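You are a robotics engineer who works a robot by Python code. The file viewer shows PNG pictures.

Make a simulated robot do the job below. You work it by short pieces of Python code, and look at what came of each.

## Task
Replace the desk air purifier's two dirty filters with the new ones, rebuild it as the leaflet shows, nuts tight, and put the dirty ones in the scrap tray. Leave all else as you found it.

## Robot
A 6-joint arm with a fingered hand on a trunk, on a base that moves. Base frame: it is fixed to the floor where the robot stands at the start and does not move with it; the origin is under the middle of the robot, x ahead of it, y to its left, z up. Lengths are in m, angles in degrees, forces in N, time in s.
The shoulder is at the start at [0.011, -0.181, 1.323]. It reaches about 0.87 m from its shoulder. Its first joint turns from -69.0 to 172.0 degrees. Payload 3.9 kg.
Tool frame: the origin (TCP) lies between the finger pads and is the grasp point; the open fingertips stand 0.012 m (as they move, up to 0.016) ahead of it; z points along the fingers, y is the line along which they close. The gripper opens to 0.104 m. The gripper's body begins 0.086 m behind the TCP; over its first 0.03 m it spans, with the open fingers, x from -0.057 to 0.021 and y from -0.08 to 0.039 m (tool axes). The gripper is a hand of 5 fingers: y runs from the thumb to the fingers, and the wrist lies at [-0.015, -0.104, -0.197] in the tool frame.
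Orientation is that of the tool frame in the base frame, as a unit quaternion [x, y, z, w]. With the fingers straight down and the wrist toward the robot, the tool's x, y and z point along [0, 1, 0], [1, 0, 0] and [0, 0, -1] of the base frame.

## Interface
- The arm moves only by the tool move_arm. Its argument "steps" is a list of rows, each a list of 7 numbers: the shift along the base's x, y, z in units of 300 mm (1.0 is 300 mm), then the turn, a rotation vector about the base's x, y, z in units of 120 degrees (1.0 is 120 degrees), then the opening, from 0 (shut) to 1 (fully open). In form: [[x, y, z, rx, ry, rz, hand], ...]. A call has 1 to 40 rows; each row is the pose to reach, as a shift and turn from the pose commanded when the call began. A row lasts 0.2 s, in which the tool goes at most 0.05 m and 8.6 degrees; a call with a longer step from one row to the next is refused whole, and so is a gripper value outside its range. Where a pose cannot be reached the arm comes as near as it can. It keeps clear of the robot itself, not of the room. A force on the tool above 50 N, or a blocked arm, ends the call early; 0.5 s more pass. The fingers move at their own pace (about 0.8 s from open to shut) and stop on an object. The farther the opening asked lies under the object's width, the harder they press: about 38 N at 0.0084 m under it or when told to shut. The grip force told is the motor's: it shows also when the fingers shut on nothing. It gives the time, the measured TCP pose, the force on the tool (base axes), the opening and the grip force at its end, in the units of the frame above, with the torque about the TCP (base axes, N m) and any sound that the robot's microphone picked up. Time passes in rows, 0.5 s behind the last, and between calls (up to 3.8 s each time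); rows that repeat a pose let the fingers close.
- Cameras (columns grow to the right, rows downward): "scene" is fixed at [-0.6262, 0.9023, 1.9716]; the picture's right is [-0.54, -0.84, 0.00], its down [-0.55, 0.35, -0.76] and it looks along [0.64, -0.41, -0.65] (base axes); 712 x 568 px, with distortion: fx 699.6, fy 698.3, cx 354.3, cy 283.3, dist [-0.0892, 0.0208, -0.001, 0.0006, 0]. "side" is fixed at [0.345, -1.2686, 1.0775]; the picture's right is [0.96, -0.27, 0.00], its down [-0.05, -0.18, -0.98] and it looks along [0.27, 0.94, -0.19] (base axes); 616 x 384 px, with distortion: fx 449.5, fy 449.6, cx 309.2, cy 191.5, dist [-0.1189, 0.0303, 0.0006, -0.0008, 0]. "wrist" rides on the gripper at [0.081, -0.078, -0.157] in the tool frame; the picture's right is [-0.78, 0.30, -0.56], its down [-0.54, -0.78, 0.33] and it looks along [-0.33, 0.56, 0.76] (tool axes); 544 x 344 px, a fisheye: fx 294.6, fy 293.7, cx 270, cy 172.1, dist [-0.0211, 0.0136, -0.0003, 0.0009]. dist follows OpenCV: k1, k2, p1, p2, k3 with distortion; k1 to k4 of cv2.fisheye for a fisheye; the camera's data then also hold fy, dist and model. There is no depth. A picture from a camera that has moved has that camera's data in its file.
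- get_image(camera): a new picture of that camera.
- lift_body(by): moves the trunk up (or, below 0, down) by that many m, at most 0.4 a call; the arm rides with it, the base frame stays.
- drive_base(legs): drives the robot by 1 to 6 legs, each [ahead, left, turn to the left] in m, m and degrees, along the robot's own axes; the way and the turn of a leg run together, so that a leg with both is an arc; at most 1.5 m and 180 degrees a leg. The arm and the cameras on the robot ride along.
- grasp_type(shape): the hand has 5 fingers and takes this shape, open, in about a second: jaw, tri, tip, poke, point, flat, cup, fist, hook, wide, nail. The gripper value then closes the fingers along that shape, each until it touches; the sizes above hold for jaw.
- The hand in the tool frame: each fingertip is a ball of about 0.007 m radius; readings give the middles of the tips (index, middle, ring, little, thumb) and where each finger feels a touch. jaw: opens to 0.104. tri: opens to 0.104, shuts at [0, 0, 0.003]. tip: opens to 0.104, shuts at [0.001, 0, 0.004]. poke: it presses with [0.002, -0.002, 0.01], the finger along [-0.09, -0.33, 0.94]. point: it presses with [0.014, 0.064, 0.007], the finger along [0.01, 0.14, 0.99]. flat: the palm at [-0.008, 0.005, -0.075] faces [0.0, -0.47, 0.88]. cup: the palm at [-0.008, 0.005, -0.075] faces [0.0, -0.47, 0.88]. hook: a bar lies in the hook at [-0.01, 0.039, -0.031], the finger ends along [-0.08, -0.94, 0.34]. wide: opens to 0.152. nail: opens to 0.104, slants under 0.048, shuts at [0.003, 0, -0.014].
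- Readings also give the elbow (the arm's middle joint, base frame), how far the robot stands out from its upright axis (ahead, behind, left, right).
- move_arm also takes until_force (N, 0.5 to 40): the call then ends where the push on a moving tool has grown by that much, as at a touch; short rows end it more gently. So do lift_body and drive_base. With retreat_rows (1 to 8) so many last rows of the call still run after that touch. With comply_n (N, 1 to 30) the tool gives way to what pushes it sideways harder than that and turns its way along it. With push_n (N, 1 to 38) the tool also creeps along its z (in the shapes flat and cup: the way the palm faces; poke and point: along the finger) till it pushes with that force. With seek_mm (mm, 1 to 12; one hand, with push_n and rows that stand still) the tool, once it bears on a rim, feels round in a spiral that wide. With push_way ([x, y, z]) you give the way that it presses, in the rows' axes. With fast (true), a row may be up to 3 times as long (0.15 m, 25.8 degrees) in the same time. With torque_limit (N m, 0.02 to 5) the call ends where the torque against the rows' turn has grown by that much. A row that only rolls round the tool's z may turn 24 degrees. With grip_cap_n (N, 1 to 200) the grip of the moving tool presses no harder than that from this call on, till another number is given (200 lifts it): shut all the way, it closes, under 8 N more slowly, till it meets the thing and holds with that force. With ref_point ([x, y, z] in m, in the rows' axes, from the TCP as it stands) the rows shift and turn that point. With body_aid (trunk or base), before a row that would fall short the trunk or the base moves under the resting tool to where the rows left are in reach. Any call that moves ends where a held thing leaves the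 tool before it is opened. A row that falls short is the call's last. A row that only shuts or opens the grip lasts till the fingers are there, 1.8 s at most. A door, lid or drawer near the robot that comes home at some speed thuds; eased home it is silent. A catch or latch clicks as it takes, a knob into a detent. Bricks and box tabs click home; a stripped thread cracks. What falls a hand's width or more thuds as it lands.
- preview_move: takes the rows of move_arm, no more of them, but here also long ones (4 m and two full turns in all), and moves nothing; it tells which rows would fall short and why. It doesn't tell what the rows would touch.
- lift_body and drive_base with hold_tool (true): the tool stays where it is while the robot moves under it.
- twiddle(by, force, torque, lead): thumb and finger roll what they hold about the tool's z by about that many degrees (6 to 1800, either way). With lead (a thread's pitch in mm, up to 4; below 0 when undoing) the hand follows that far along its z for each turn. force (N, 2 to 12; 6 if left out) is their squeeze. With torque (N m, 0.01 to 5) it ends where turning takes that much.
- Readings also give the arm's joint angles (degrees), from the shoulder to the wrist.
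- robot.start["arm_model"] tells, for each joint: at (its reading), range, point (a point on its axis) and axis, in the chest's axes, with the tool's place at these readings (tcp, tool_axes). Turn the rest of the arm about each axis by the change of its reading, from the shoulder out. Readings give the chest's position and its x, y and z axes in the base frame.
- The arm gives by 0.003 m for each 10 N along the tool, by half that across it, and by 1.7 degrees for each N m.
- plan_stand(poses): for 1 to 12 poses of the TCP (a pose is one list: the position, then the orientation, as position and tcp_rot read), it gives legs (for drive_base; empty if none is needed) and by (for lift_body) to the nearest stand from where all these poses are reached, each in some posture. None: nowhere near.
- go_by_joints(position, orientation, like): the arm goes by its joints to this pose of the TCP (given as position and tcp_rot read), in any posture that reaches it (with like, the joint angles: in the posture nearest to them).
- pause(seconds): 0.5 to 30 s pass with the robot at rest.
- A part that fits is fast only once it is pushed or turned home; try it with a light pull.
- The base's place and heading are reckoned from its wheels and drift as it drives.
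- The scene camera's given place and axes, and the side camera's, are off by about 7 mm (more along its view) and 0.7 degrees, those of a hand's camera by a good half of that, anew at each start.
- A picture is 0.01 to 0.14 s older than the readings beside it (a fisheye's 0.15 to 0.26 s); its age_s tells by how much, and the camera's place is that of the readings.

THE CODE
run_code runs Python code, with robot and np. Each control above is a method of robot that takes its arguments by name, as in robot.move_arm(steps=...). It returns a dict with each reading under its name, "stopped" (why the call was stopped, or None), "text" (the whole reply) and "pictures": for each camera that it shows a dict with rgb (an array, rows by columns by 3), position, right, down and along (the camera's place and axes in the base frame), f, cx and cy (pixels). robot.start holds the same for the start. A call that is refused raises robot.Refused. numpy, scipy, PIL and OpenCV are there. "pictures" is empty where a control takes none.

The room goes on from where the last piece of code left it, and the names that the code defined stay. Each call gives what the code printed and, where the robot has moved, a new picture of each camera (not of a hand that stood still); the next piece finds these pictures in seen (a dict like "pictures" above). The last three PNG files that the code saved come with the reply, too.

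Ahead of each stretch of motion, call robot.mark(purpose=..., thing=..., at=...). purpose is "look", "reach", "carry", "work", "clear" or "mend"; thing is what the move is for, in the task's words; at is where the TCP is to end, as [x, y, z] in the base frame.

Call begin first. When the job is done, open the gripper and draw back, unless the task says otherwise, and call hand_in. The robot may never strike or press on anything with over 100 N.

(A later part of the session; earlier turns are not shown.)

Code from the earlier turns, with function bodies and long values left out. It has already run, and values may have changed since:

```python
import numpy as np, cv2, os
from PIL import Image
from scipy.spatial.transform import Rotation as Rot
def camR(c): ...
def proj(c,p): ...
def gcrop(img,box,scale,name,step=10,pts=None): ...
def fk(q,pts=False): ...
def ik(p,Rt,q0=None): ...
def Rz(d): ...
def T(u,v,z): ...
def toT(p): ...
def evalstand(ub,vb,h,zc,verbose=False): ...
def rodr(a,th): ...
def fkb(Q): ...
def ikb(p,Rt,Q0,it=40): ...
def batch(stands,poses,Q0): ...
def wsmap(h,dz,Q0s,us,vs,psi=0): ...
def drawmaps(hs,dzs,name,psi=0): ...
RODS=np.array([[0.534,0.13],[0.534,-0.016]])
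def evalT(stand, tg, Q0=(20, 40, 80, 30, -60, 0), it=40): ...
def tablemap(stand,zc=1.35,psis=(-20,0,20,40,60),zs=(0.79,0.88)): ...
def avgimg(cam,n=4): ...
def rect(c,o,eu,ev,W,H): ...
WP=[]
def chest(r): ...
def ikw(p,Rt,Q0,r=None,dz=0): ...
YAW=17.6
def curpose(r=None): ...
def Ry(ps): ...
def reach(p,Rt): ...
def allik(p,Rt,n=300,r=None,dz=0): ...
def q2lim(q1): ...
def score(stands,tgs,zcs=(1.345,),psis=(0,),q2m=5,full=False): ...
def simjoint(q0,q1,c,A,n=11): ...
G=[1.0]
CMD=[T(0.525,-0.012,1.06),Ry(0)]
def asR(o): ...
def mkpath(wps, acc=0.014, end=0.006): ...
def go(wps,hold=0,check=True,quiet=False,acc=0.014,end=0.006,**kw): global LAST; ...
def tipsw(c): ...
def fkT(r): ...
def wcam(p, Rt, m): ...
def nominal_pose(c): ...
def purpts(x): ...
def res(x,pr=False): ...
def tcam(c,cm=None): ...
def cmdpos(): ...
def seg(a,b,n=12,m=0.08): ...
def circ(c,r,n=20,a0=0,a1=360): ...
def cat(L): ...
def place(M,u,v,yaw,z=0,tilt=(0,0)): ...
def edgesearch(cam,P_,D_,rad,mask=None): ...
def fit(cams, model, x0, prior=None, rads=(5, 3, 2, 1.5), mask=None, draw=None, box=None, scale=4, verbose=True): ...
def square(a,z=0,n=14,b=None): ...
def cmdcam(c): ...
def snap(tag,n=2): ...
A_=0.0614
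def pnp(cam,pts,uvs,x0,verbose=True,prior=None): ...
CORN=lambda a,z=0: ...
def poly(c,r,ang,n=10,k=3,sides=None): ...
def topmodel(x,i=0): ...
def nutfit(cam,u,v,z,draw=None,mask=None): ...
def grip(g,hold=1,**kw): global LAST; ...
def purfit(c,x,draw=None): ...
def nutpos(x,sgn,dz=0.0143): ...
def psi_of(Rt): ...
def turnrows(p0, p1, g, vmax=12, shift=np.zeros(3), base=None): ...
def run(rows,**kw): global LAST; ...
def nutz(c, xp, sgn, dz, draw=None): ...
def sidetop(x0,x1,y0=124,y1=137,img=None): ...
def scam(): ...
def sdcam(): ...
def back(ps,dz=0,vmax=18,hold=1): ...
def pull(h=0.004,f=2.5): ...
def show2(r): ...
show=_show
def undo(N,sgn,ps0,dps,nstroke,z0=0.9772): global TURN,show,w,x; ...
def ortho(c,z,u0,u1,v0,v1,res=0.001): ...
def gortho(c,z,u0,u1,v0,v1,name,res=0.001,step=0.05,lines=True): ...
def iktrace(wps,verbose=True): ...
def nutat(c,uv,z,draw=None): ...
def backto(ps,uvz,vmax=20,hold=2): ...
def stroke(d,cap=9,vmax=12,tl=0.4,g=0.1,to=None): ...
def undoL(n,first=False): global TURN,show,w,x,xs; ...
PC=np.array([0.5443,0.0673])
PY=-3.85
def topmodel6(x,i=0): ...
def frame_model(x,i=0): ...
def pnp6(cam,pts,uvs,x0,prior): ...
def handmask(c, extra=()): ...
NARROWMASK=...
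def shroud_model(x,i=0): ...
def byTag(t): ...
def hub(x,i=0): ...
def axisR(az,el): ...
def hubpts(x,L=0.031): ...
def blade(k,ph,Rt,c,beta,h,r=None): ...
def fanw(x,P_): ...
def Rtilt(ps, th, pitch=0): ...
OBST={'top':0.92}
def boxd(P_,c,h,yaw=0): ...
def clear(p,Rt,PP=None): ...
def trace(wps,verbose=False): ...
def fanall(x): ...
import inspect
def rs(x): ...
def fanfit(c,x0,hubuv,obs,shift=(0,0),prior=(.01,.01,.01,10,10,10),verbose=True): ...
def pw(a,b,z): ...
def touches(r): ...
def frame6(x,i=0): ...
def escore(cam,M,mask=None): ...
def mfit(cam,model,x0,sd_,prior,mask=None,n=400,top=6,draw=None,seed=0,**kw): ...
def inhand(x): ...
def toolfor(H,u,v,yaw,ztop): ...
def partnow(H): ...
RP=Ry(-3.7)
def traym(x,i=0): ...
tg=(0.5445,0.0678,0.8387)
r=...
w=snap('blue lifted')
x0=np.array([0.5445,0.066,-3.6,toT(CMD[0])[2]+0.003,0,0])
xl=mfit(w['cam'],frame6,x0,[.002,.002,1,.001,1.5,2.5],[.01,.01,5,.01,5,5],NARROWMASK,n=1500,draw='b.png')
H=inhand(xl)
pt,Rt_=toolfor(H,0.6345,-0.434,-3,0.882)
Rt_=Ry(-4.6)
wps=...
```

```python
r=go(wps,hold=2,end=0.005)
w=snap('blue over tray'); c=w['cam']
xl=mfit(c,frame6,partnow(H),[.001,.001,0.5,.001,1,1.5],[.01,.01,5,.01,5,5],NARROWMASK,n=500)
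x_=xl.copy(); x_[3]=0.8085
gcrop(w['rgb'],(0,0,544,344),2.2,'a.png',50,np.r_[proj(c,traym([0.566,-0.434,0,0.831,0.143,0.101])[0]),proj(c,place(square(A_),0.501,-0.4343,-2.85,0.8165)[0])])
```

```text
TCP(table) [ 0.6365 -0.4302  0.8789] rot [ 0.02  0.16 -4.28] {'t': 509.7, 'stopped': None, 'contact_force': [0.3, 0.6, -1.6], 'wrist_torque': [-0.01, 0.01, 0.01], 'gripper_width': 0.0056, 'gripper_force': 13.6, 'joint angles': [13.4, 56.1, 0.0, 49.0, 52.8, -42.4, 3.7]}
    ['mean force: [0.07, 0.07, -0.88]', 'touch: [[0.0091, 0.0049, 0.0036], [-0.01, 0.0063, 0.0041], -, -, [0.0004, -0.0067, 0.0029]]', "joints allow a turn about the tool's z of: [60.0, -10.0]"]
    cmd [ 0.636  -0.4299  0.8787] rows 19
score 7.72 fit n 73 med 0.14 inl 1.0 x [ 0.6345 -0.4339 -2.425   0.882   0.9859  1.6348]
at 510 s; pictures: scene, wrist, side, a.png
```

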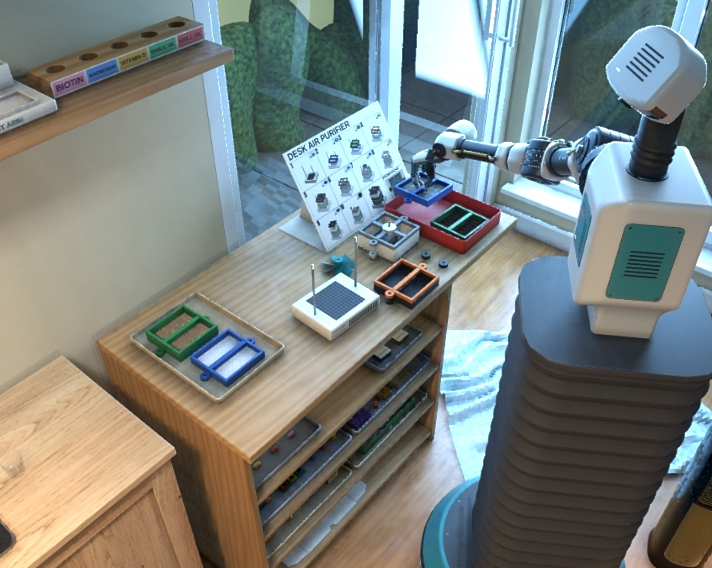

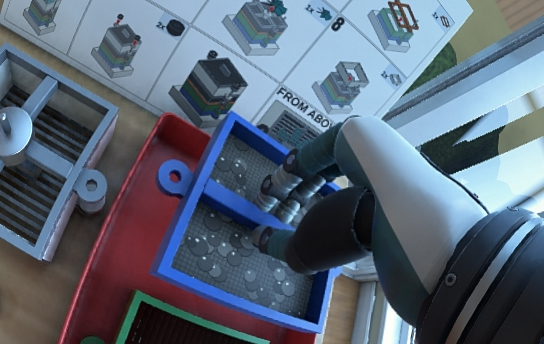

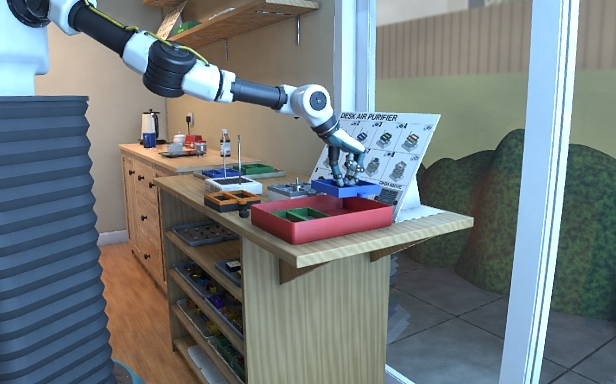

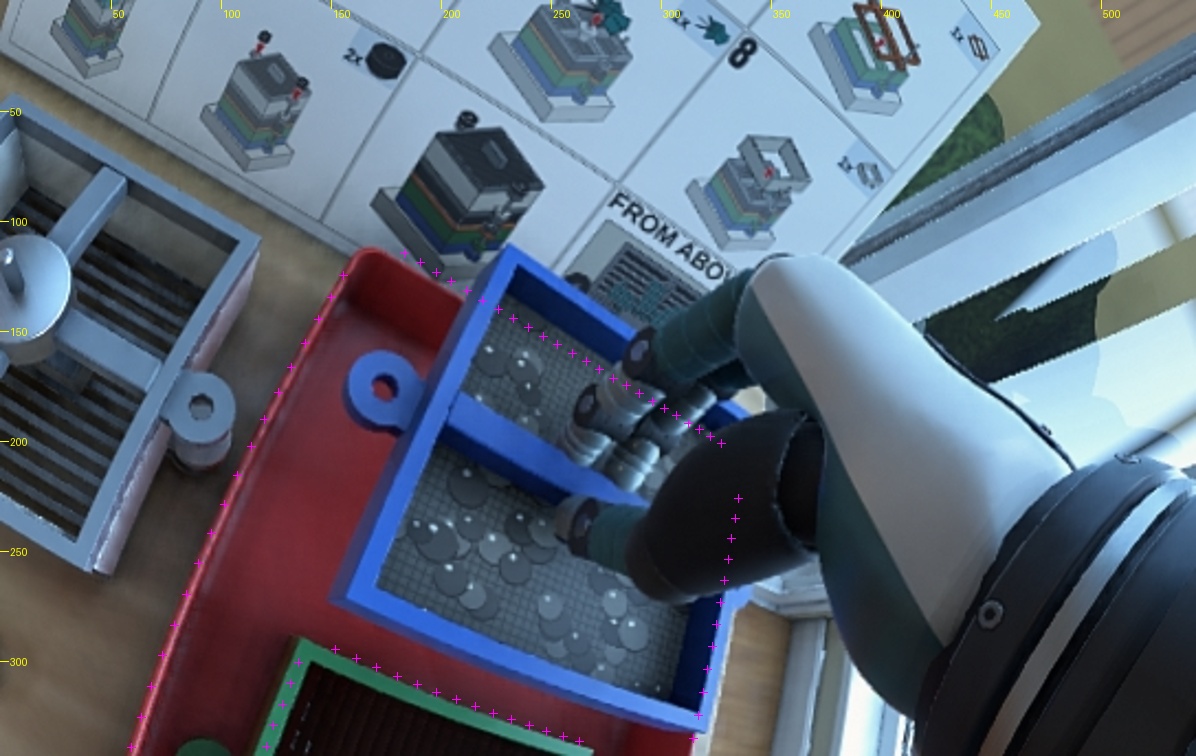

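```python
r=go([((0.6318,pt[1],0.858),Rt_,0,0.012)],end=0.006)
if r and r['stopped'] is None:
    r=robot.lift_body(by=-0.058,until_force=3); LAST=r; CMD[0]=cmdpos(); show(r); print(toT(CMD[0]),r['chest position'],touches(r))
```

```text
TCP(table) [ 0.6318 -0.4293  0.8586] rot [ 0.02  0.16 -4.28] {'t': 510.7, 'stopped': None, 'contact_force': [-0.8, -0.5, -0.4], 'wrist_torque': [-0.01, 0.01, 0.02], 'gripper_width': 0.0056, 'gripper_force': 13.7, 'joint angles': [13.7, 54.4, 0.0, 46.6, 52.9, -40.2, 1.8]}
    ['touch: [[0.0095, 0.0047, 0.0046], [-0.0102, 0.006, 0.0039], -, -, [-0.0002, -0.0066, 0.0035]]', "joints allow a turn about the tool's z of: [60.0, 0.0]"]
    cmd [ 0.6318 -0.4299  0.858 ] rows 2
TCP(table) [ 0.6321 -0.4325  0.805 ] rot [ 0.02  0.16 -4.28] {'t': 514.7, 'stopped': 'the force on the tool changed by as much as was asked; the commanded pose is now the measured one', 'contact_force': [-0.1, 0.2, 0.4], 'wrist_torque': [-0.01, 0.0, -0.01], 'gripper_width': 0.0047, 'gripper_force': 14.1, 'joint angles': [12.3, 55.6, 0.0, 48.7, 53.9, -40.1, 3.3]}
    ['touch: [[0.0085, 0.005, 0.0048], [-0.0087, 0.0049, 0.003], -, -, [0.0004, -0.0073, 0.0025]]', 'stopped: the force on the tool changed by as much as was asked; the commanded pose is now the measured one']
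[ 0.6322 -0.4302  0.8051] [-0.0837, -0.0382, 1.265] [('I', [0.6378, -0.4221, 0.8003], 'ball z 0.8003'), ('M', [0.6364, -0.4393, 0.8021], 'ball z 0.8021'), ('T', [0.6249, -0.4292, 0.8026], 'ball z 0.8018')]
at 515 s; pictures: scene, wrist, side
```

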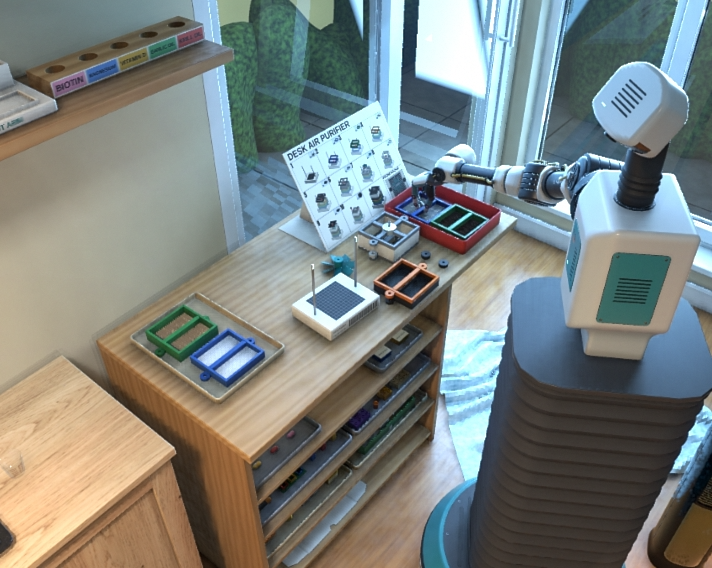

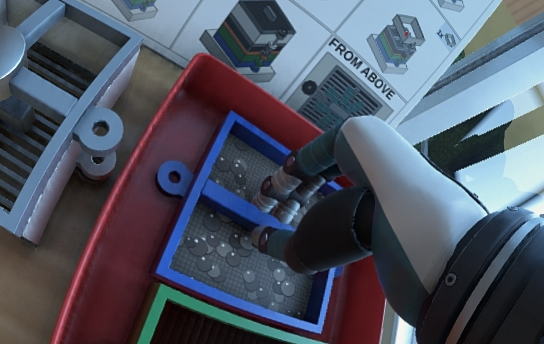

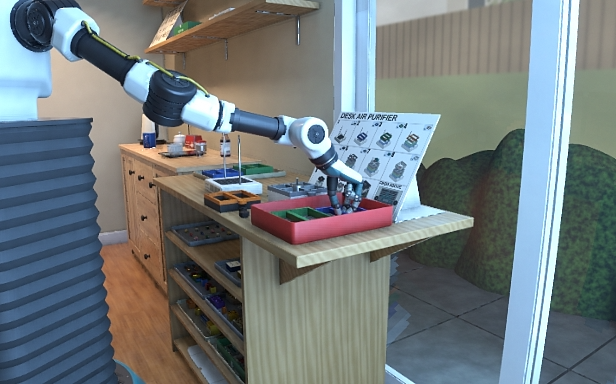

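```python
c1=byTag('blue lifted')['cam']; s=scam()
gcrop(c1['rgb'],(0,0,180,190),5,'a.png',10)
gcrop(s['rgb'],(125,290,290,405),6,'b.png',10)
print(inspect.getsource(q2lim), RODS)
```

```text
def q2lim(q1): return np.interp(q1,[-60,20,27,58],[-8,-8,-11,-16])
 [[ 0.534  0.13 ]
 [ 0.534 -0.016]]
at 515 s; pictures: a.png, b.png
```

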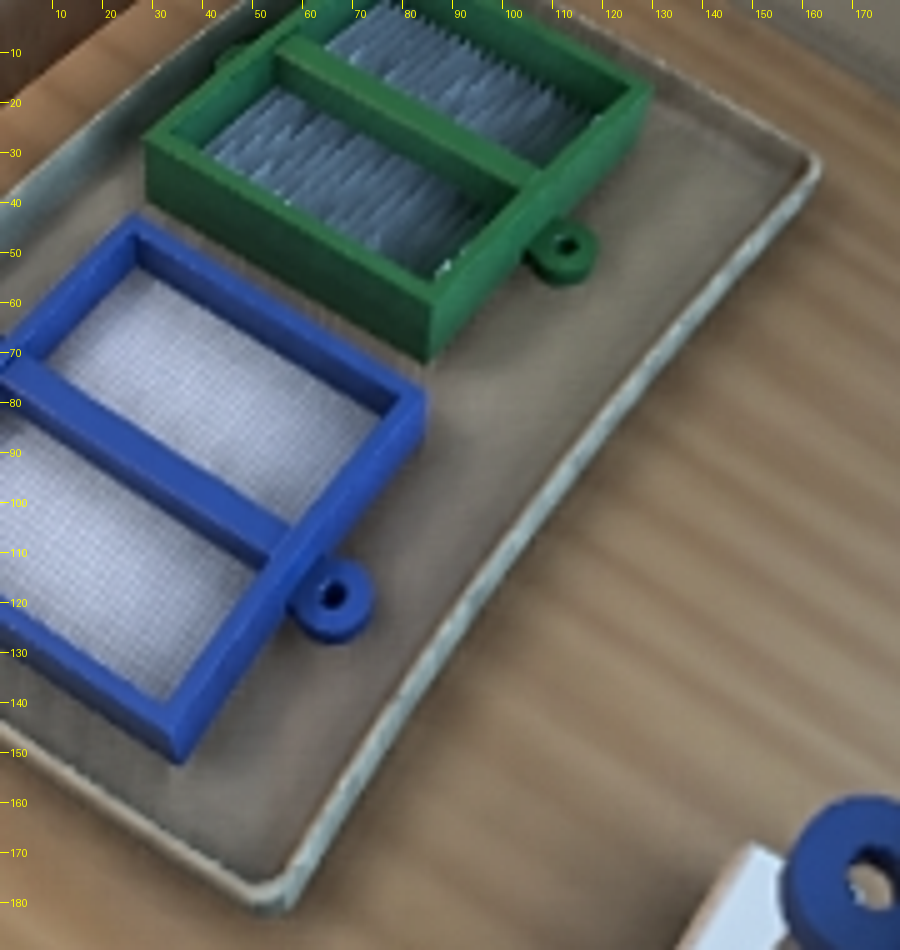

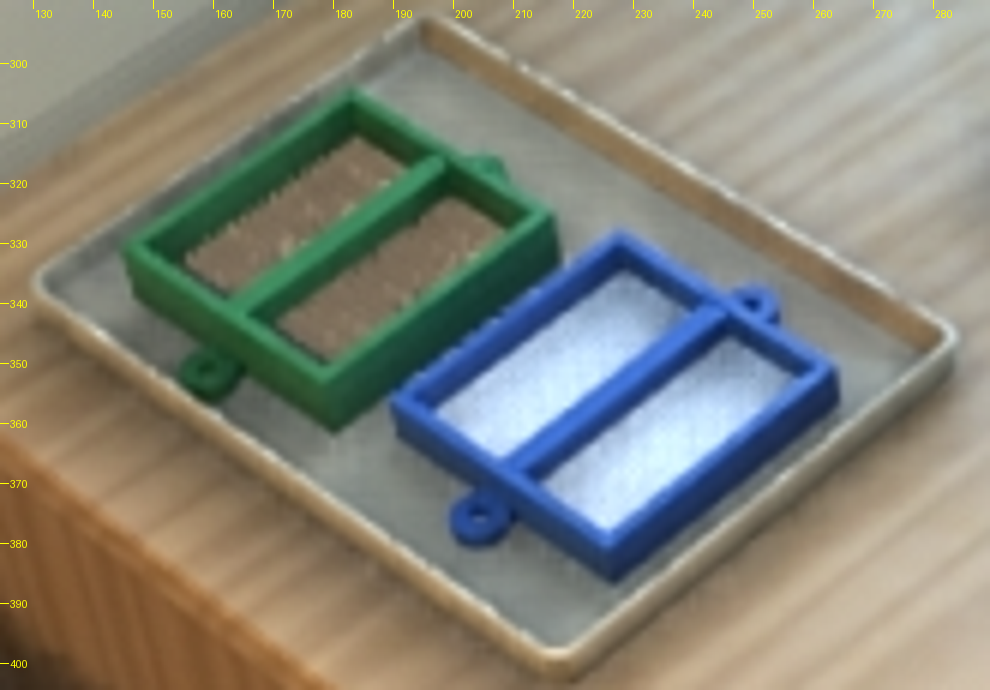

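```python
cor=[(A_,A_,0),(A_,-A_,0),(-A_,-A_,0),(-A_,A_,0)]
xb1=pnp(s,cor,[(189.5,355.5),(227.5,327.3),(264,350.8),(226,380.3)],[0.63,0.36,0,0.808],prior=[.1,.1,20,.002])
xg1=pnp(s,cor,[(145,331),(183.2,303.8),(217,325),(179,353.5)],[0.775,0.375,0,0.816],prior=[.1,.1,20,.002])
xb2=pnp(c1,cor[:3],[(26.3,41.8),(84.8,77.5),(35,146)],xb1,prior=[.1,.1,20,.002])
xg2=pnp(c1,cor[1:],[(130,16.8),(86,60.5),(28.3,27.3)],xg1,prior=[.1,.1,20,.002])
NB=fit([c1],frame_model,[*xb2,0.0557],prior=[.01,.01,5,.002,.0003],rads=(1.5,1.2))
NG=fit([c1],frame_model,[*xg2,0.0557],prior=[.01,.01,5,.002,.0003],rads=(1.5,1.2))
RODS=np.array([nutpos([*PC,PY,0],1)[:2],nutpos([*PC,PY,0],-1)[:2]])
```

```text
pnp [0.6271 0.3588 0.7566 0.8079] res 0.56
pnp [0.7684 0.377  1.8132 0.816 ] res 0.42
pnp [0.6287 0.3605 1.2227 0.8096] res 0.68
pnp [0.7719 0.3787 1.4023 0.8169] res 0.24
fit n 80 med 0.12 inl 0.99 x [0.6256 0.358  0.5224 0.815  0.0553]
fit n 86 med 0.12 inl 0.95 x [0.7693 0.377  1.2625 0.8206 0.0557]
at 515 s; pictures: none, as the robot has not moved
```

```python
U,V,Hh=np.meshgrid(np.arange(-0.04,0.081,0.02),np.arange(0.05,0.46,0.025),np.arange(10,101,7.5),indexing='ij')
ST=np.c_[U.ravel(),V.ravel(),Hh.ravel()]
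zcs=(1.15,1.2,1.25,1.29,1.32,1.35)
def sc(tgs,ps,zc): return score(ST,tgs,(zc,),(ps,))[0]
Sg=np.array([sc([(0.771,0.378,0.813),(0.771,0.378,0.87)],1.4,z) for z in zcs])
Sb=np.array([sc([(0.628,0.36,0.805),(0.628,0.36,0.86)],0.8,z) for z in zcs])
Sp=np.array([sc([(0.5445,0.067,1.02),(0.5445,0.067,0.838)],-3.7,z) for z in zcs])
same=np.minimum(np.minimum(Sg,Sb),Sp); a=same.max(0)
print('same trunk'); 
for i in np.argsort(a)[::-1][:12]: k=same[:,i].argmax(); print(ST[i].round(3),zcs[k],Sg[k,i].round(3),Sb[k,i].round(3),Sp[k,i].round(3))
b=np.minimum(np.minimum(Sg.max(0),Sb.max(0)),Sp.max(0)); print('any trunk')
for i in np.argsort(b)[::-1][:12]: print(ST[i].round(3),[(zcs[S[:,i].argmax()],S[:,i].max().round(3)) for S in (Sg,Sb,Sp)])
```

```text
same trunk
[  0.08   0.45 100.  ] 1.15 0.0 0.0 0.0
[ 0.08  0.45 92.5 ] 1.15 0.0 0.0 0.0
[ 0.08  0.45 85.  ] 1.15 0.0 0.0 0.0
[ 0.08  0.45 77.5 ] 1.15 0.0 0.0 0.0
[ 0.08  0.45 70.  ] 1.15 0.0 0.0 0.0
[ 0.08  0.45 62.5 ] 1.15 0.0 0.0 0.0
[ 0.08  0.45 55.  ] 1.15 0.0 0.0 0.0
[ 0.08  0.45 47.5 ] 1.15 0.0 0.0 0.0
[ 0.08  0.45 40.  ] 1.15 0.071 0.0 0.0
[ 0.08  0.45 32.5 ] 1.15 0.101 0.049 0.0
[ 0.08  0.45 25.  ] 1.15 0.118 0.076 0.0
[ 0.08  0.45 17.5 ] 1.15 0.116 0.095 0.0
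any trunk
[ 0.06  0.05 55.  ] [(1.15, np.float64(0.041)), (1.15, np.float64(0.122)), (1.35, np.float64(0.017))]
[ 0.06  0.1  47.5 ] [(1.15, np.float64(0.056)), (1.35, np.float64(0.074)), (1.35, np.float64(0.016))]
[ 0.04  0.1  47.5 ] [(1.15, np.float64(0.03)), (1.15, np.float64(0.123)), (1.35, np.float64(0.01))]
[ 0.   0.4 17.5] [(1.15, np.float64(0.03)), (1.15, np.float64(0.127)), (1.35, np.float64(0.0))]
[ 0.     0.175 32.5  ] [(1.15, np.float64(0.0)), (1.15, np.float64(0.0)), (1.35, np.float64(0.054))]
[ 0.     0.175 40.   ] [(1.15, np.float64(0.0)), (1.15, np.float64(0.122)), (1.15, np.float64(0.0))]
[ 0.     0.175 47.5  ] [(1.15, np.float64(0.045)), (1.15, np.float64(0.124)), (1.15, np.float64(0.0))]
[ 0.     0.175 55.   ] [(1.15, np.float64(0.068)), (1.25, np.float64(0.119)), (1.15, np.float64(0.0))]
[ 0.     0.175 62.5  ] [(1.15, np.float64(0.077)), (1.32, np.float64(0.113)), (1.15, np.float64(0.0))]
[ 0.     0.175 70.   ] [(1.2, np.float64(0.071)), (1.35, np.float64(0.107)), (1.15, np.float64(0.0))]
[ 0.     0.175 77.5  ] [(1.29, np.float64(0.061)), (1.35, np.float64(0.086)), (1.15, np.float64(0.0))]
[ 0.     0.175 85.   ] [(1.32, np.float64(0.051)), (1.35, np.float64(0.052)), (1.15, np.float64(0.0))]
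at 515 s; pictures: none, as the robot has not moved
```

```python
U,V,Hh=np.meshgrid(np.arange(-0.10,0.081,0.02),np.arange(-0.05,0.36,0.025),np.arange(10,91,5),indexing='ij')
ST=np.c_[U.ravel(),V.ravel(),Hh.ravel()]
zcs=(1.265,1.32,1.35)
Sg=np.array([sc([(0.771,0.378,0.813),(0.771,0.378,0.88)],1.4,z) for z in zcs])
Sb=np.array([sc([(0.628,0.36,0.805),(0.628,0.36,0.88)],0.8,z) for z in zcs])
Sp=np.array([sc([(0.5445,0.067,1.025),(0.5445,0.067,0.838)],-3.7,z) for z in zcs])
for k,z in enumerate(zcs):
    a=np.minimum(Sb[k],Sp[k]); print('trunk',z)
    for i in np.argsort(a)[::-1][:8]: print('  ',ST[i].round(3),Sb[k,i].round(3),Sp[k,i].round(3))
    d=np.linalg.norm((ST-[-0.071,0.008,32])*[1,1,0.004],axis=1); ok=Sg[k]>0.055
    for i in np.argsort(np.where(ok,d,9))[:5]: print('   green',ST[i].round(3),Sg[k,i].round(3),Sb[k,i].round(3))
```

```text
trunk 1.265
   [-0.06  0.3  20.  ] 0.061 0.065
   [-0.08  0.35 20.  ] 0.06 0.061
   [-0.06   0.325 20.   ] 0.071 0.057
   [-0.06  0.25 25.  ] 0.054 0.058
   [-0.08   0.325 20.   ] 0.049 0.068
   [-0.08  0.3  25.  ] 0.058 0.048
   [-0.06  0.35 20.  ] 0.079 0.047
   [-0.06   0.275 25.   ] 0.067 0.047
   green [ 0.08   0.125 50.   ] 0.056 0.0
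   green [ 0.06  0.1  65.  ] 0.067 0.116
   green [ 0.06   0.125 60.   ] 0.069 0.12
   green [ 0.04   0.125 65.   ] 0.065 0.109
   green [ 0.08  0.1  60.  ] 0.07 0.121
trunk 1.32
   [-0.04   0.325 20.   ] 0.057 0.057
   [-0.04   0.275 25.   ] 0.052 0.049
   [-0.04  0.35 20.  ] 0.067 0.046
   [-0.06  0.35 20.  ] 0.045 0.06
   [-0.06  0.3  25.  ] 0.042 0.048
   [-0.04   0.225 30.   ] 0.042 0.044
   [ 0.02   0.075 45.   ] 0.043 0.04
   [-0.02   0.175 35.   ] 0.049 0.035
   green [ 0.08   0.125 60.   ] 0.056 0.115
   green [ 0.08  0.15 55.  ] 0.057 0.113
   green [ 0.08   0.125 65.   ] 0.07 0.118
   green [ 0.06   0.125 70.   ] 0.066 0.108
   green [ 0.08  0.1  70.  ] 0.068 0.115
trunk 1.35
   [ 0.06  0.05 50.  ] 0.048 0.044
   [-0.04  0.35 20.  ] 0.043 0.057
   [-0.02  0.35 20.  ] 0.063 0.042
   [ 0.08   0.025 55.   ] 0.056 0.042
   [-0.04  0.3  25.  ] 0.039 0.045
   [ 0.06   0.025 55.   ] 0.043 0.038
   [-0.02   0.225 30.   ] 0.038 0.045
   [ 0.08  0.   60.  ] 0.051 0.037
   green [ 0.08   0.125 70.   ] 0.065 0.115
   green [ 0.08  0.15 65.  ] 0.066 0.114
   green [ 0.06  0.15 70.  ] 0.062 0.109
   green [ 0.06   0.125 75.   ] 0.059 0.103
   green [ 0.08  0.1  75.  ] 0.061 0.11
at 515 s; pictures: none, as the robot has not moved
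```

```python
s=scam(); sd=sdcam()
def ring(u,v,r=0.31,z=0.05): return np.array([T(u+r*np.cos(a),v+r*np.sin(a),z) for a in np.linspace(0,2*np.pi,40)])
for cam,nm,sc_ in ((s,'a.png',1.4),(sd,'b.png',1.8)):
    P_=np.r_[ring(-0.06,0.30),ring(0.06,0.345)]
    front=((P_-cam['position'])@np.array(cam['along']))>0.3
    gcrop(cam['rgb'],(0,0,cam['rgb'].shape[1],cam['rgb'].shape[0]),sc_,nm,100,proj(cam,P_[front]))
print(LAST['text'])
print([ (i,c_['tag']) for i,c_ in enumerate(WP)][:14])
```

```text
t: 514.7
position: [0.7333, -0.2211, 0.805]
tcp_rot: [0.62, 0.784, -0.001, -0.001]
contact_force: [-0.1, 0.2, 0.4]
wrist_torque: [-0.01, 0.0, -0.01]
gripper_width: 0.0047
gripper_force: 14.1
shape: tri
fingertips: [[0.0088, 0.009, 0.0048], [-0.0092, 0.0109, 0.003], [-0.0254, -0.0036, -0.065], [-0.0363, -0.0049, -0.0704], [-0.0004, -0.0119, 0.0033]]
touch: [[0.0085, 0.005, 0.0048], [-0.0087, 0.0049, 0.003], -, -, [0.0004, -0.0073, 0.0025]]
joint angles: [12.3, 55.6, 0.0, 48.7, 53.9, -40.1, 3.3]
elbow: [0.3267, -0.2489, 1.0908]
trunk travel left (down, up): [-0.371, 0.086]
robot x, y, heading: [-0.0703, -0.0142, 49.7]
stands out: [0.411, 0.307, 0.284, 0.808]
chest position: [-0.0837, -0.0382, 1.265]
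chest axes: [[0.6507, 0.759, -0.0219], [-0.7591, 0.6509, 0.0049], [0.018, 0.0134, 0.9997]]
stopped: the force on the tool changed by as much as was asked; the commanded pose is now the measured one
[(0, 'standA'), (1, 'aboveR'), (2, 'nearR'), (3, 'atR'), (4, 'R1turn'), (5, 'freed'), (6, 'R-14'), (7, 'Rgrip'), (8, 'R+21'), (9, 'R+86'), (10, 'R-44'), (11, 'R-44b'), (12, 'R-44'), (13, 'R-44')]
at 515 s; pictures: a.png, b.png
```

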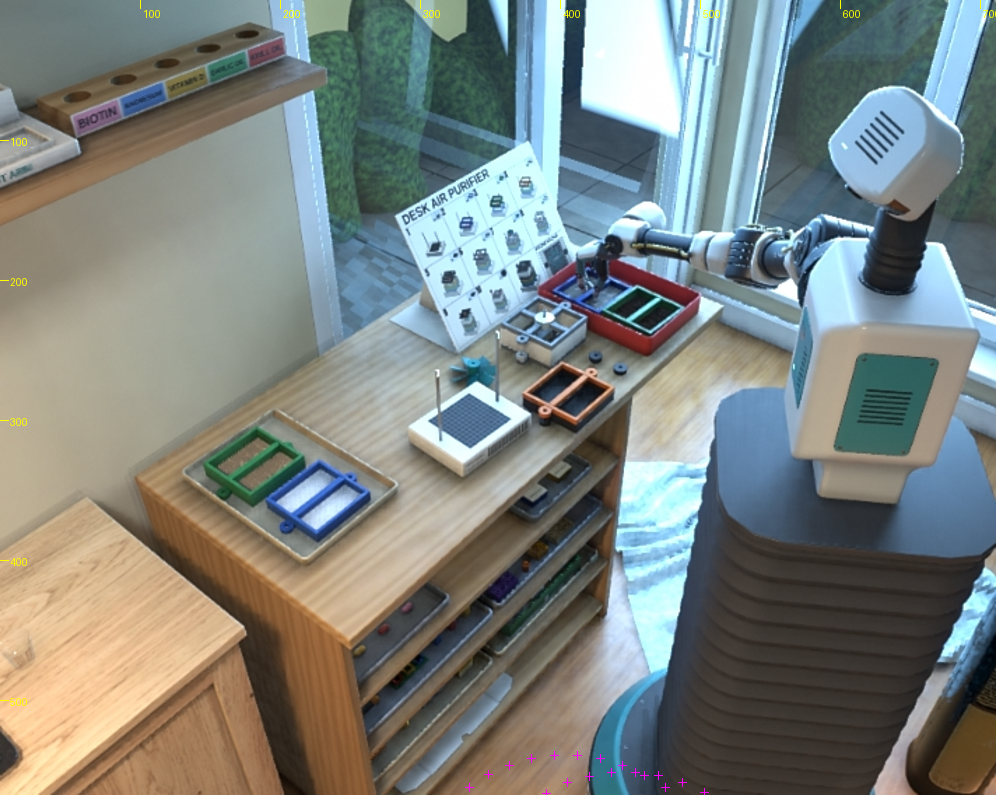

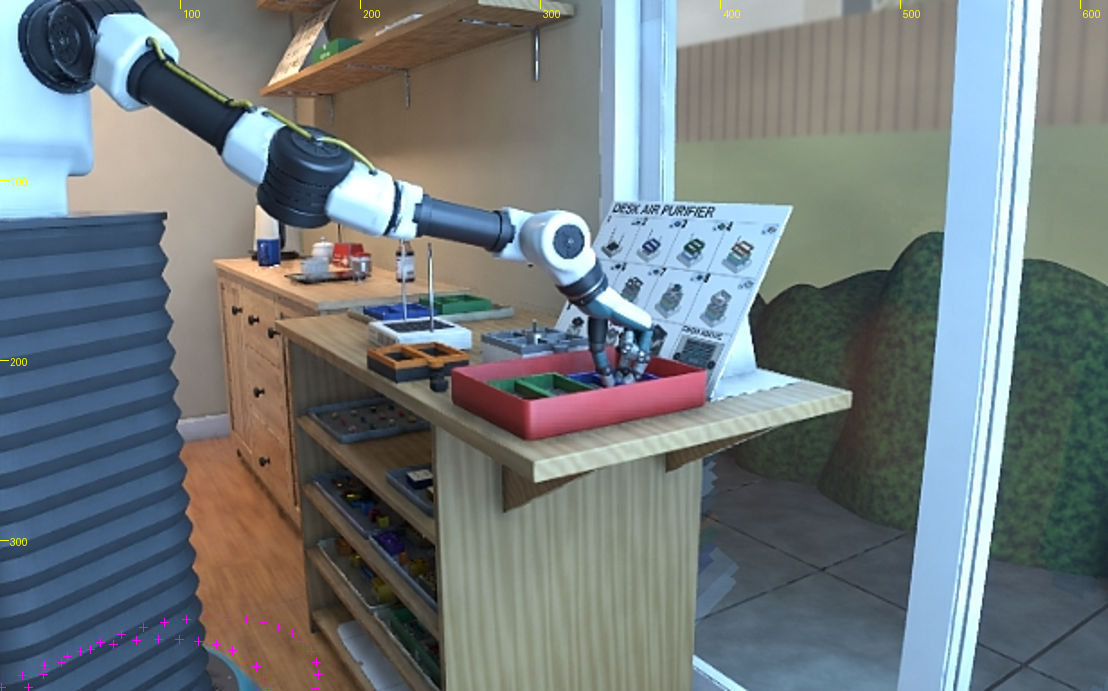

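```python
pts=np.array([T(u,v,0.1) for u in np.arange(-0.4,0.31,0.1) for v in np.arange(0.35,0.71,0.07)])
res=[]
for i,c_ in enumerate(WP):
    cc=c_.get('cam',c_)
    q=(pts-cc['position'])@camR(cc).T; uv=proj(cc,pts)
    ok=(q[:,2]>0.05)&(uv[:,0]>0)&(uv[:,0]<544)&(uv[:,1]>0)&(uv[:,1]<344)
    res.append(ok.mean())
o=np.argsort(res)[::-1][:6]; print([(int(i),WP[i]['tag'],round(res[i],2)) for i in o])
cc=WP[o[0]].get('cam',WP[o[0]])
gcrop(cc['rgb'],(0,0,544,344),2,'a.png',100,proj(cc,np.r_[ring(-0.06,0.30),ring(0.06,0.345)]))
p=robot.start['pictures']
Im=Image.new('RGB',(1160,384)); Im.paste(Image.fromarray(p['wrist']['rgb']),(0,0)); Im.paste(Image.fromarray(p['side']['rgb']),(544,0)); Im.save('b.png')
```

```text
[(48, 'nutL held', np.float64(1.0)), (24, 'nutR held', np.float64(1.0)), (14, 'pull', np.float64(1.0)), (27, 'L1', np.float64(0.94)), (28, 'L slip', np.float64(0.94)), (9, 'R+86', np.float64(0.94))]
at 515 s; pictures: a.png, b.png
```

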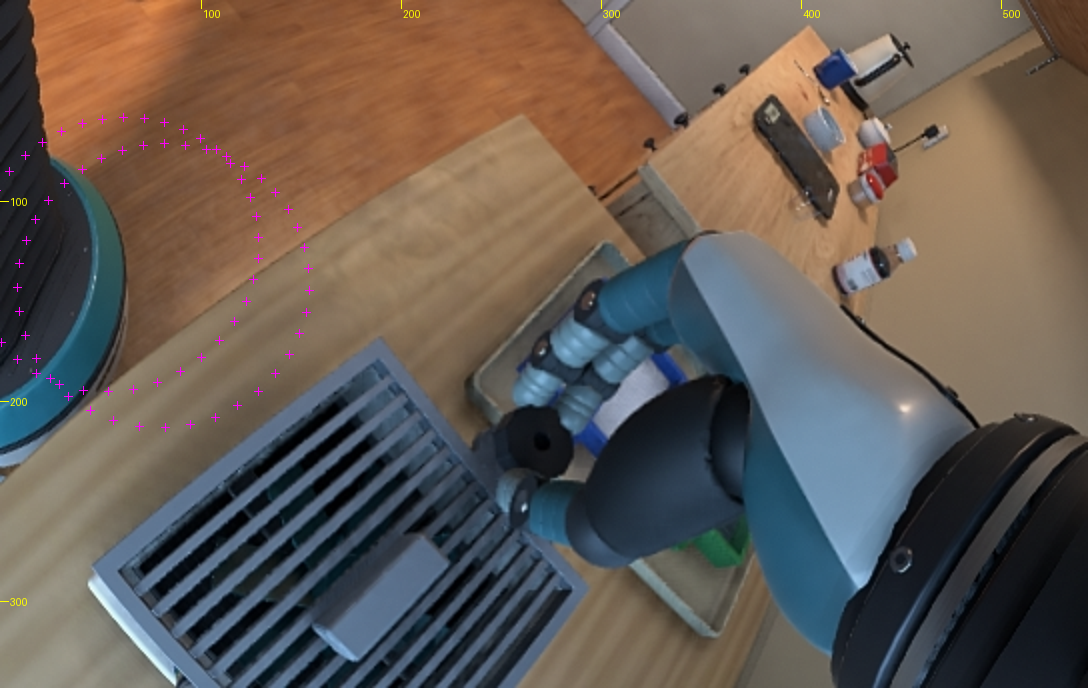

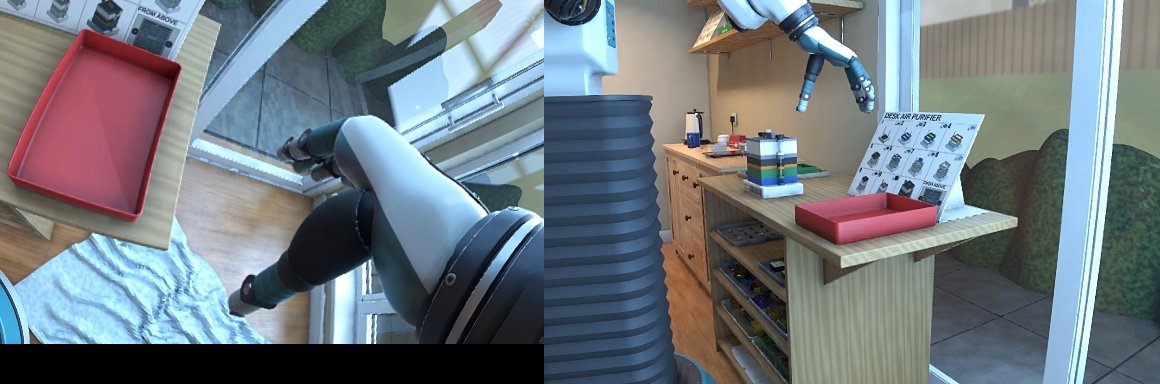

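```python
CMD[1]=Rt_
p0=toT(CMD[0]); G0=G[0]; G[0]=0.3
OBST['top']=0.82
wps=[((p0[0],p0[1],0.85),Rt_,0.3,0.02,0.015),((0.635,-0.36,0.885),-15,0.3,0.04,0.04),((0.63,-0.2,0.95),-10,0.3,0.045,0.05),((0.615,-0.06,1.02),0,0.3,0.045,0.04),((0.61,0.10,1.02),8,0.3,0.045)]
tr=trace(wps,True); G[0]=G0
def leg(ub,vb,h):
    x,y,hd=LAST['robot x, y, heading']; p=T(ub,vb,0)[:2]; th=np.radians(h+YAW-hd)
    d=Rz(-hd)[:2,:2]@(p-[x,y])
    Vm=np.eye(2) if abs(th)<1e-6 else np.array([[np.sin(th),-(1-np.cos(th))],[1-np.cos(th),np.sin(th)]])/th
    a=np.linalg.solve(Vm,d); return [float(a[0]),float(a[1]),float(np.degrees(th))]
print(leg(-0.06,0.305,20))
```

```text
[ 0.632 -0.43   0.819] [ 13.  56.  49.  54. -41.   4.] 0.039 tray 0.015
[ 0.632 -0.43   0.839] [  9.  59.  54.  55. -43.   8.] 0.042 tray 0.035
[ 0.633 -0.412  0.859] [  4.  61.  63.  50. -45.  21.] 0.047 tray 0.055
[ 0.634 -0.378  0.876] [  3.  61.  71.  41. -51.  36.] 0.052 tray 0.072
[ 0.634 -0.34   0.893] [  4.  59.  78.  35. -57.  43.] 0.057 tray 0.089
[ 0.633 -0.3    0.909] [  7.  57.  83.  31. -64.  45.] 0.061 tray 0.105
[ 0.632 -0.26   0.926] [ 11.  53.  87.  27. -70.  44.] 0.067 R3 0.122
[ 0.63  -0.22   0.942] [ 16.  48.  90.  23. -77.  42.] 0.074 R3 0.138
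[ 0.628 -0.18   0.96 ] [ 21.  42.  92.  19. -83.  39.] 0.08 rodR 0.131
[ 0.624 -0.141  0.979] [ 26.  37.  94.  15. -88.  35.] 0.086 rodR 0.13
[ 0.62  -0.103  0.999] [ 30.  31.  95.  10. -92.  31.] 0.092 rodR 0.11
[ 0.616 -0.063  1.015] [ 35.  24.  94.   5. -96.  27.] 0.1 rodR 0.097
[ 0.614 -0.02   1.02 ] [ 39.  17.  92.  -0. -96.  23.] 0.11 rodR 0.089
[0.612 0.024 1.02 ] [ 42.  11.  88.  -5. -95.  21.] 0.119 rodR 0.09
[0.611 0.062 1.02 ] [ 44.   6.  84.  -9. -93.  20.] 0.124 rodR 0.103
[0.61  0.088 1.02 ] [ 46.   3.  81. -12. -91.  19.] 0.124 rodL 0.098
[0.61 0.1  1.02] [ 47.   1.  79. -13. -90.  19.] 0.124 rodL 0.093
ik: rows 17 err 0.0000 s 0.039 dq 15 q2 1..61 {'rodL': 0.093, 'rodR': 0.089, 'pur': 0.23, 'table': 0.063, 'R3': 0.106, 'tray': 0.015, 'leaf': 0.085}
[0.1409680421421496, 0.26260247031304584, -12.100000000000001]
at 515 s; pictures: none, as the robot has not moved
```

```python
robot.mark(purpose='clear',thing='dirty blue filter',at=list(T(p0[0],p0[1],0.85)))
r=grip(0.3,1)
robot.mark(purpose='reach',thing='new blue filter',at=list(T(0.628,0.362,0.806)))
r=go(wps,end=0.01)
if r and r['stopped'] is None:
    s0=scam()
    r=robot.drive_base(legs=[leg(-0.06,0.305,20)]); LAST=r; CMD[1]=curpose()[1]; CMD[0]=cmdpos(); show(r); print(r['text'])
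    print(toT(np.r_[r['robot x, y, heading'][:2],0]),toT(CMD[0]),psi_of(CMD[1]))
    w=snap('after drive A')
```

```text
TCP(table) [ 0.6319 -0.4303  0.8046] rot [ 0.02  0.16 -4.28] {'t': 516.2, 'stopped': None, 'contact_force': [-0.1, 0.0, -0.1], 'wrist_torque': [0.01, 0.01, 0.01], 'gripper_width': 0.0309, 'gripper_force': 0.0, 'joint angles': [12.3, 55.5, 0.0, 48.7, 53.8, -40.1, 3.4]}
    ['mean force: [-0.23, 0.0, -0.03]', "joints allow a turn about the tool's z of: [60.0, 0.0]"]
   tips [[0.0091, 0.0224, 0.0034], [-0.0089, 0.0229, 0.004], [-0.0249, -0.0057, -0.0561], [-0.037, -0.008, -0.062], [-0.0006, -0.0233, 0.0026]]
TCP(table) [0.6086 0.1    1.0196] rot [-0.23  0.12  8.39] {'t': 520.9, 'stopped': None, 'contact_force': [0.0, -0.1, 0.5], 'wrist_torque': [0.01, 0.01, 0.01], 'gripper_width': 0.0309, 'gripper_force': 0.0, 'joint angles': [46.3, 1.1, 0.0, 80.8, -12.8, -91.0, 18.5]}
    ["joints allow a turn about the tool's z of: [80.0, -100.0]"]
    cmd [0.61 0.1  1.02] rows 17
TCP(table) [0.6264 0.2424 1.0184] rot [-0.16  0.02 -4.36] {'t': 523.6, 'stopped': None, 'contact_force': [0.4, -0.4, -0.1], 'wrist_torque': [-0.03, -0.03, -0.02], 'gripper_width': 0.0309, 'gripper_force': 0.0, 'joint angles': [46.2, 1.2, 0.0, 80.8, -12.8, -91.0, 18.5]}
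t: 523.6
position: [0.5238, 0.4205, 1.0184]
tcp_rot: [0.621, 0.784, -0.001, 0.001]
contact_force: [0.4, -0.4, -0.1]
wrist_torque: [-0.03, -0.03, -0.02]
gripper_width: 0.0309
gripper_force: 0.0
shape: tri
fingertips: [[0.0091, 0.0224, 0.0034], [-0.0089, 0.0229, 0.004], [-0.0251, -0.0068, -0.0548], [-0.037, -0.008, -0.062], [-0.0006, -0.0233, 0.0026]]
joint angles: [46.2, 1.2, 0.0, 80.8, -12.8, -91.0, 18.5]
elbow: [0.1792, 0.2835, 1.0566]
trunk travel left (down, up): [-0.37, 0.087]
robot x, y, heading: [-0.1505, 0.2683, 36.7]
stands out: [0.684, 0.317, 0.284, 0.346]
chest position: [-0.1641, 0.2552, 1.2664]
chest axes: [[0.8024, 0.5964, -0.0232], [-0.5965, 0.8026, 0.0023], [0.02, 0.012, 0.9997]]
[-0.0623  0.3012  0.    ] [0.6258 0.2439 1.0189] -4.364911758544253
at 524 s; pictures: scene, wrist, side
```

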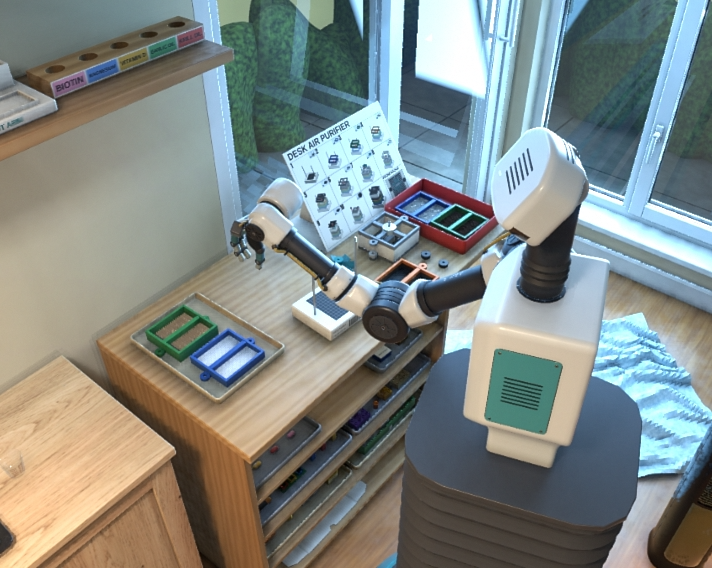

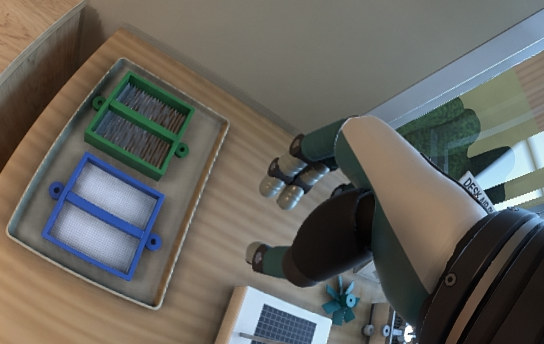

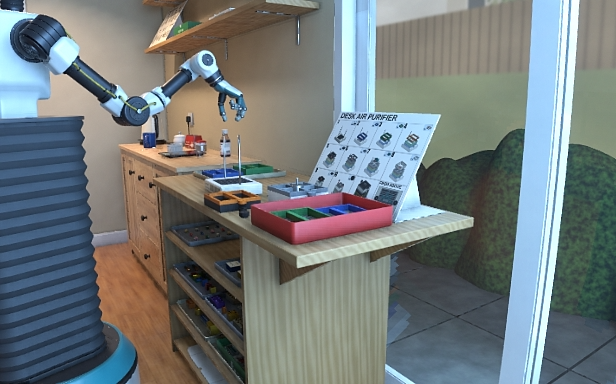

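```python
CMD[1]=Rot.from_matrix(np.array([Ry(-4.7),CMD[1]])).mean().as_matrix()
w=snap('after drive A'); c=w['cam']
def barframe2(x,i=0): return place(cat([square(A_),square(0.0557)]),x[0],x[1],x[2],x[3])
xb=pnp(c,cor,[(85.5,151.3),(165.3,195.3),(130,280.5),(42,234)],[0.628,0.36,0.8,0.809],prior=[.1,.1,20,.002])
xg=pnp(c,cor,[(128.7,70.5),(195.7,108.3),(163.3,172.5),(85,130)],[0.771,0.378,1.4,0.817],prior=[.1,.1,20,.002])
NB=mfit(c,barframe2,xb,[.001,.001,.5,.001],[.01,.01,5,.003],draw='a.png')
NG=mfit(c,barframe2,xg,[.001,.001,.5,.001],[.01,.01,5,.003],draw='b.png')
```

```text
pnp [0.6255 0.3503 0.0066 0.8077] res 0.88
pnp [0.7709 0.3671 1.0648 0.8147] res 0.94
score 6.46 fit n 112 med 0.12 inl 0.92 x [0.6245 0.3504 0.1552 0.8107]
score 5.78 fit n 112 med 0.13 inl 0.96 x [0.7677 0.3669 0.9283 0.817 ]
at 524 s; pictures: a.png, b.png
```

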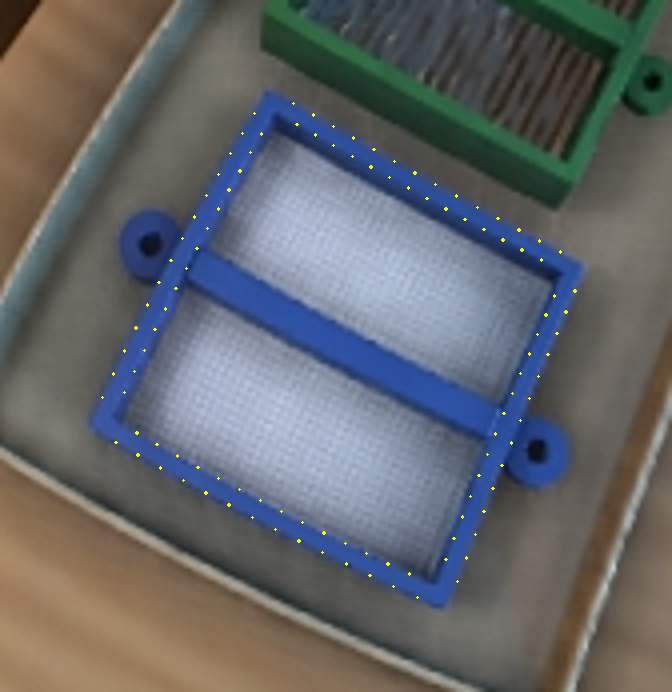

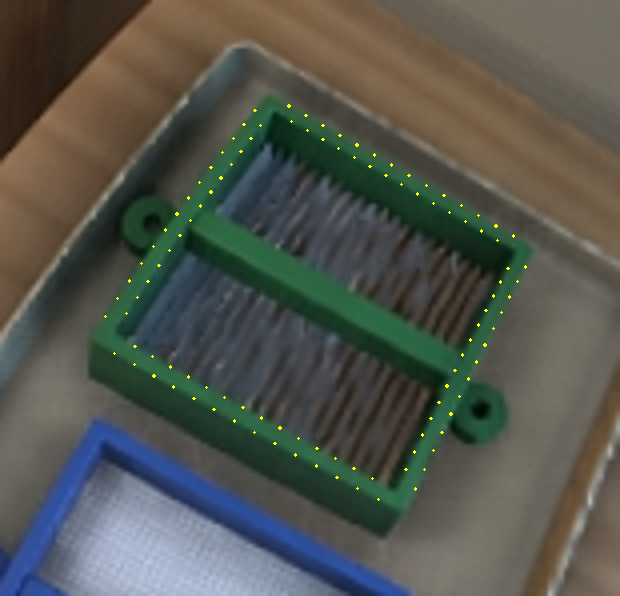

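```python
PC0=np.array(PC).copy(); PY0=PY
PC=np.array([0.5395,0.057]); PY=-4.2
wps=[((0.626,0.33,0.92),0.2,0.3,0.045,0.04),((0.6255,0.3525,0.84),0.2,0.3,0.03)]
tr=trace(wps)
r=go(wps,hold=2,end=0.005)
w=snap('above new blue'); c=w['cam']
NB=mfit(c,barframe2,NB,[.002,.002,.5,.001],[.01,.01,5,.005],NARROWMASK,draw='b.png')
```

```text
ik: rows 8 err 0.0000 s 0.084 dq 6 q2 -9..1 {'rodL': 0.125, 'rodR': 0.238, 'pur': 0.192, 'table': 0.084, 'R3': 0.429, 'tray': 0.563, 'leaf': 1.0}
TCP(table) [0.6247 0.3532 0.8384] rot [-0.16  0.02  0.63] {'t': 525.7, 'stopped': None, 'contact_force': [0.5, 0.2, -0.8], 'wrist_torque': [-0.01, 0.05, 0.01], 'gripper_width': 0.0309, 'gripper_force': 0.1, 'joint angles': [41.7, -9.0, 0.0, 51.5, -23.6, -58.8, 28.4]}
    ['mean force: [0.45, 0.17, -0.49]', "joints allow a turn about the tool's z of: [40.0, -70.0]"]
    cmd [0.6255 0.3525 0.84  ] rows 10
score 6.57 fit n 74 med 0.13 inl 0.95 x [0.6249 0.3516 0.0818 0.8104]
at 526 s; pictures: scene, wrist, side, b.png
```

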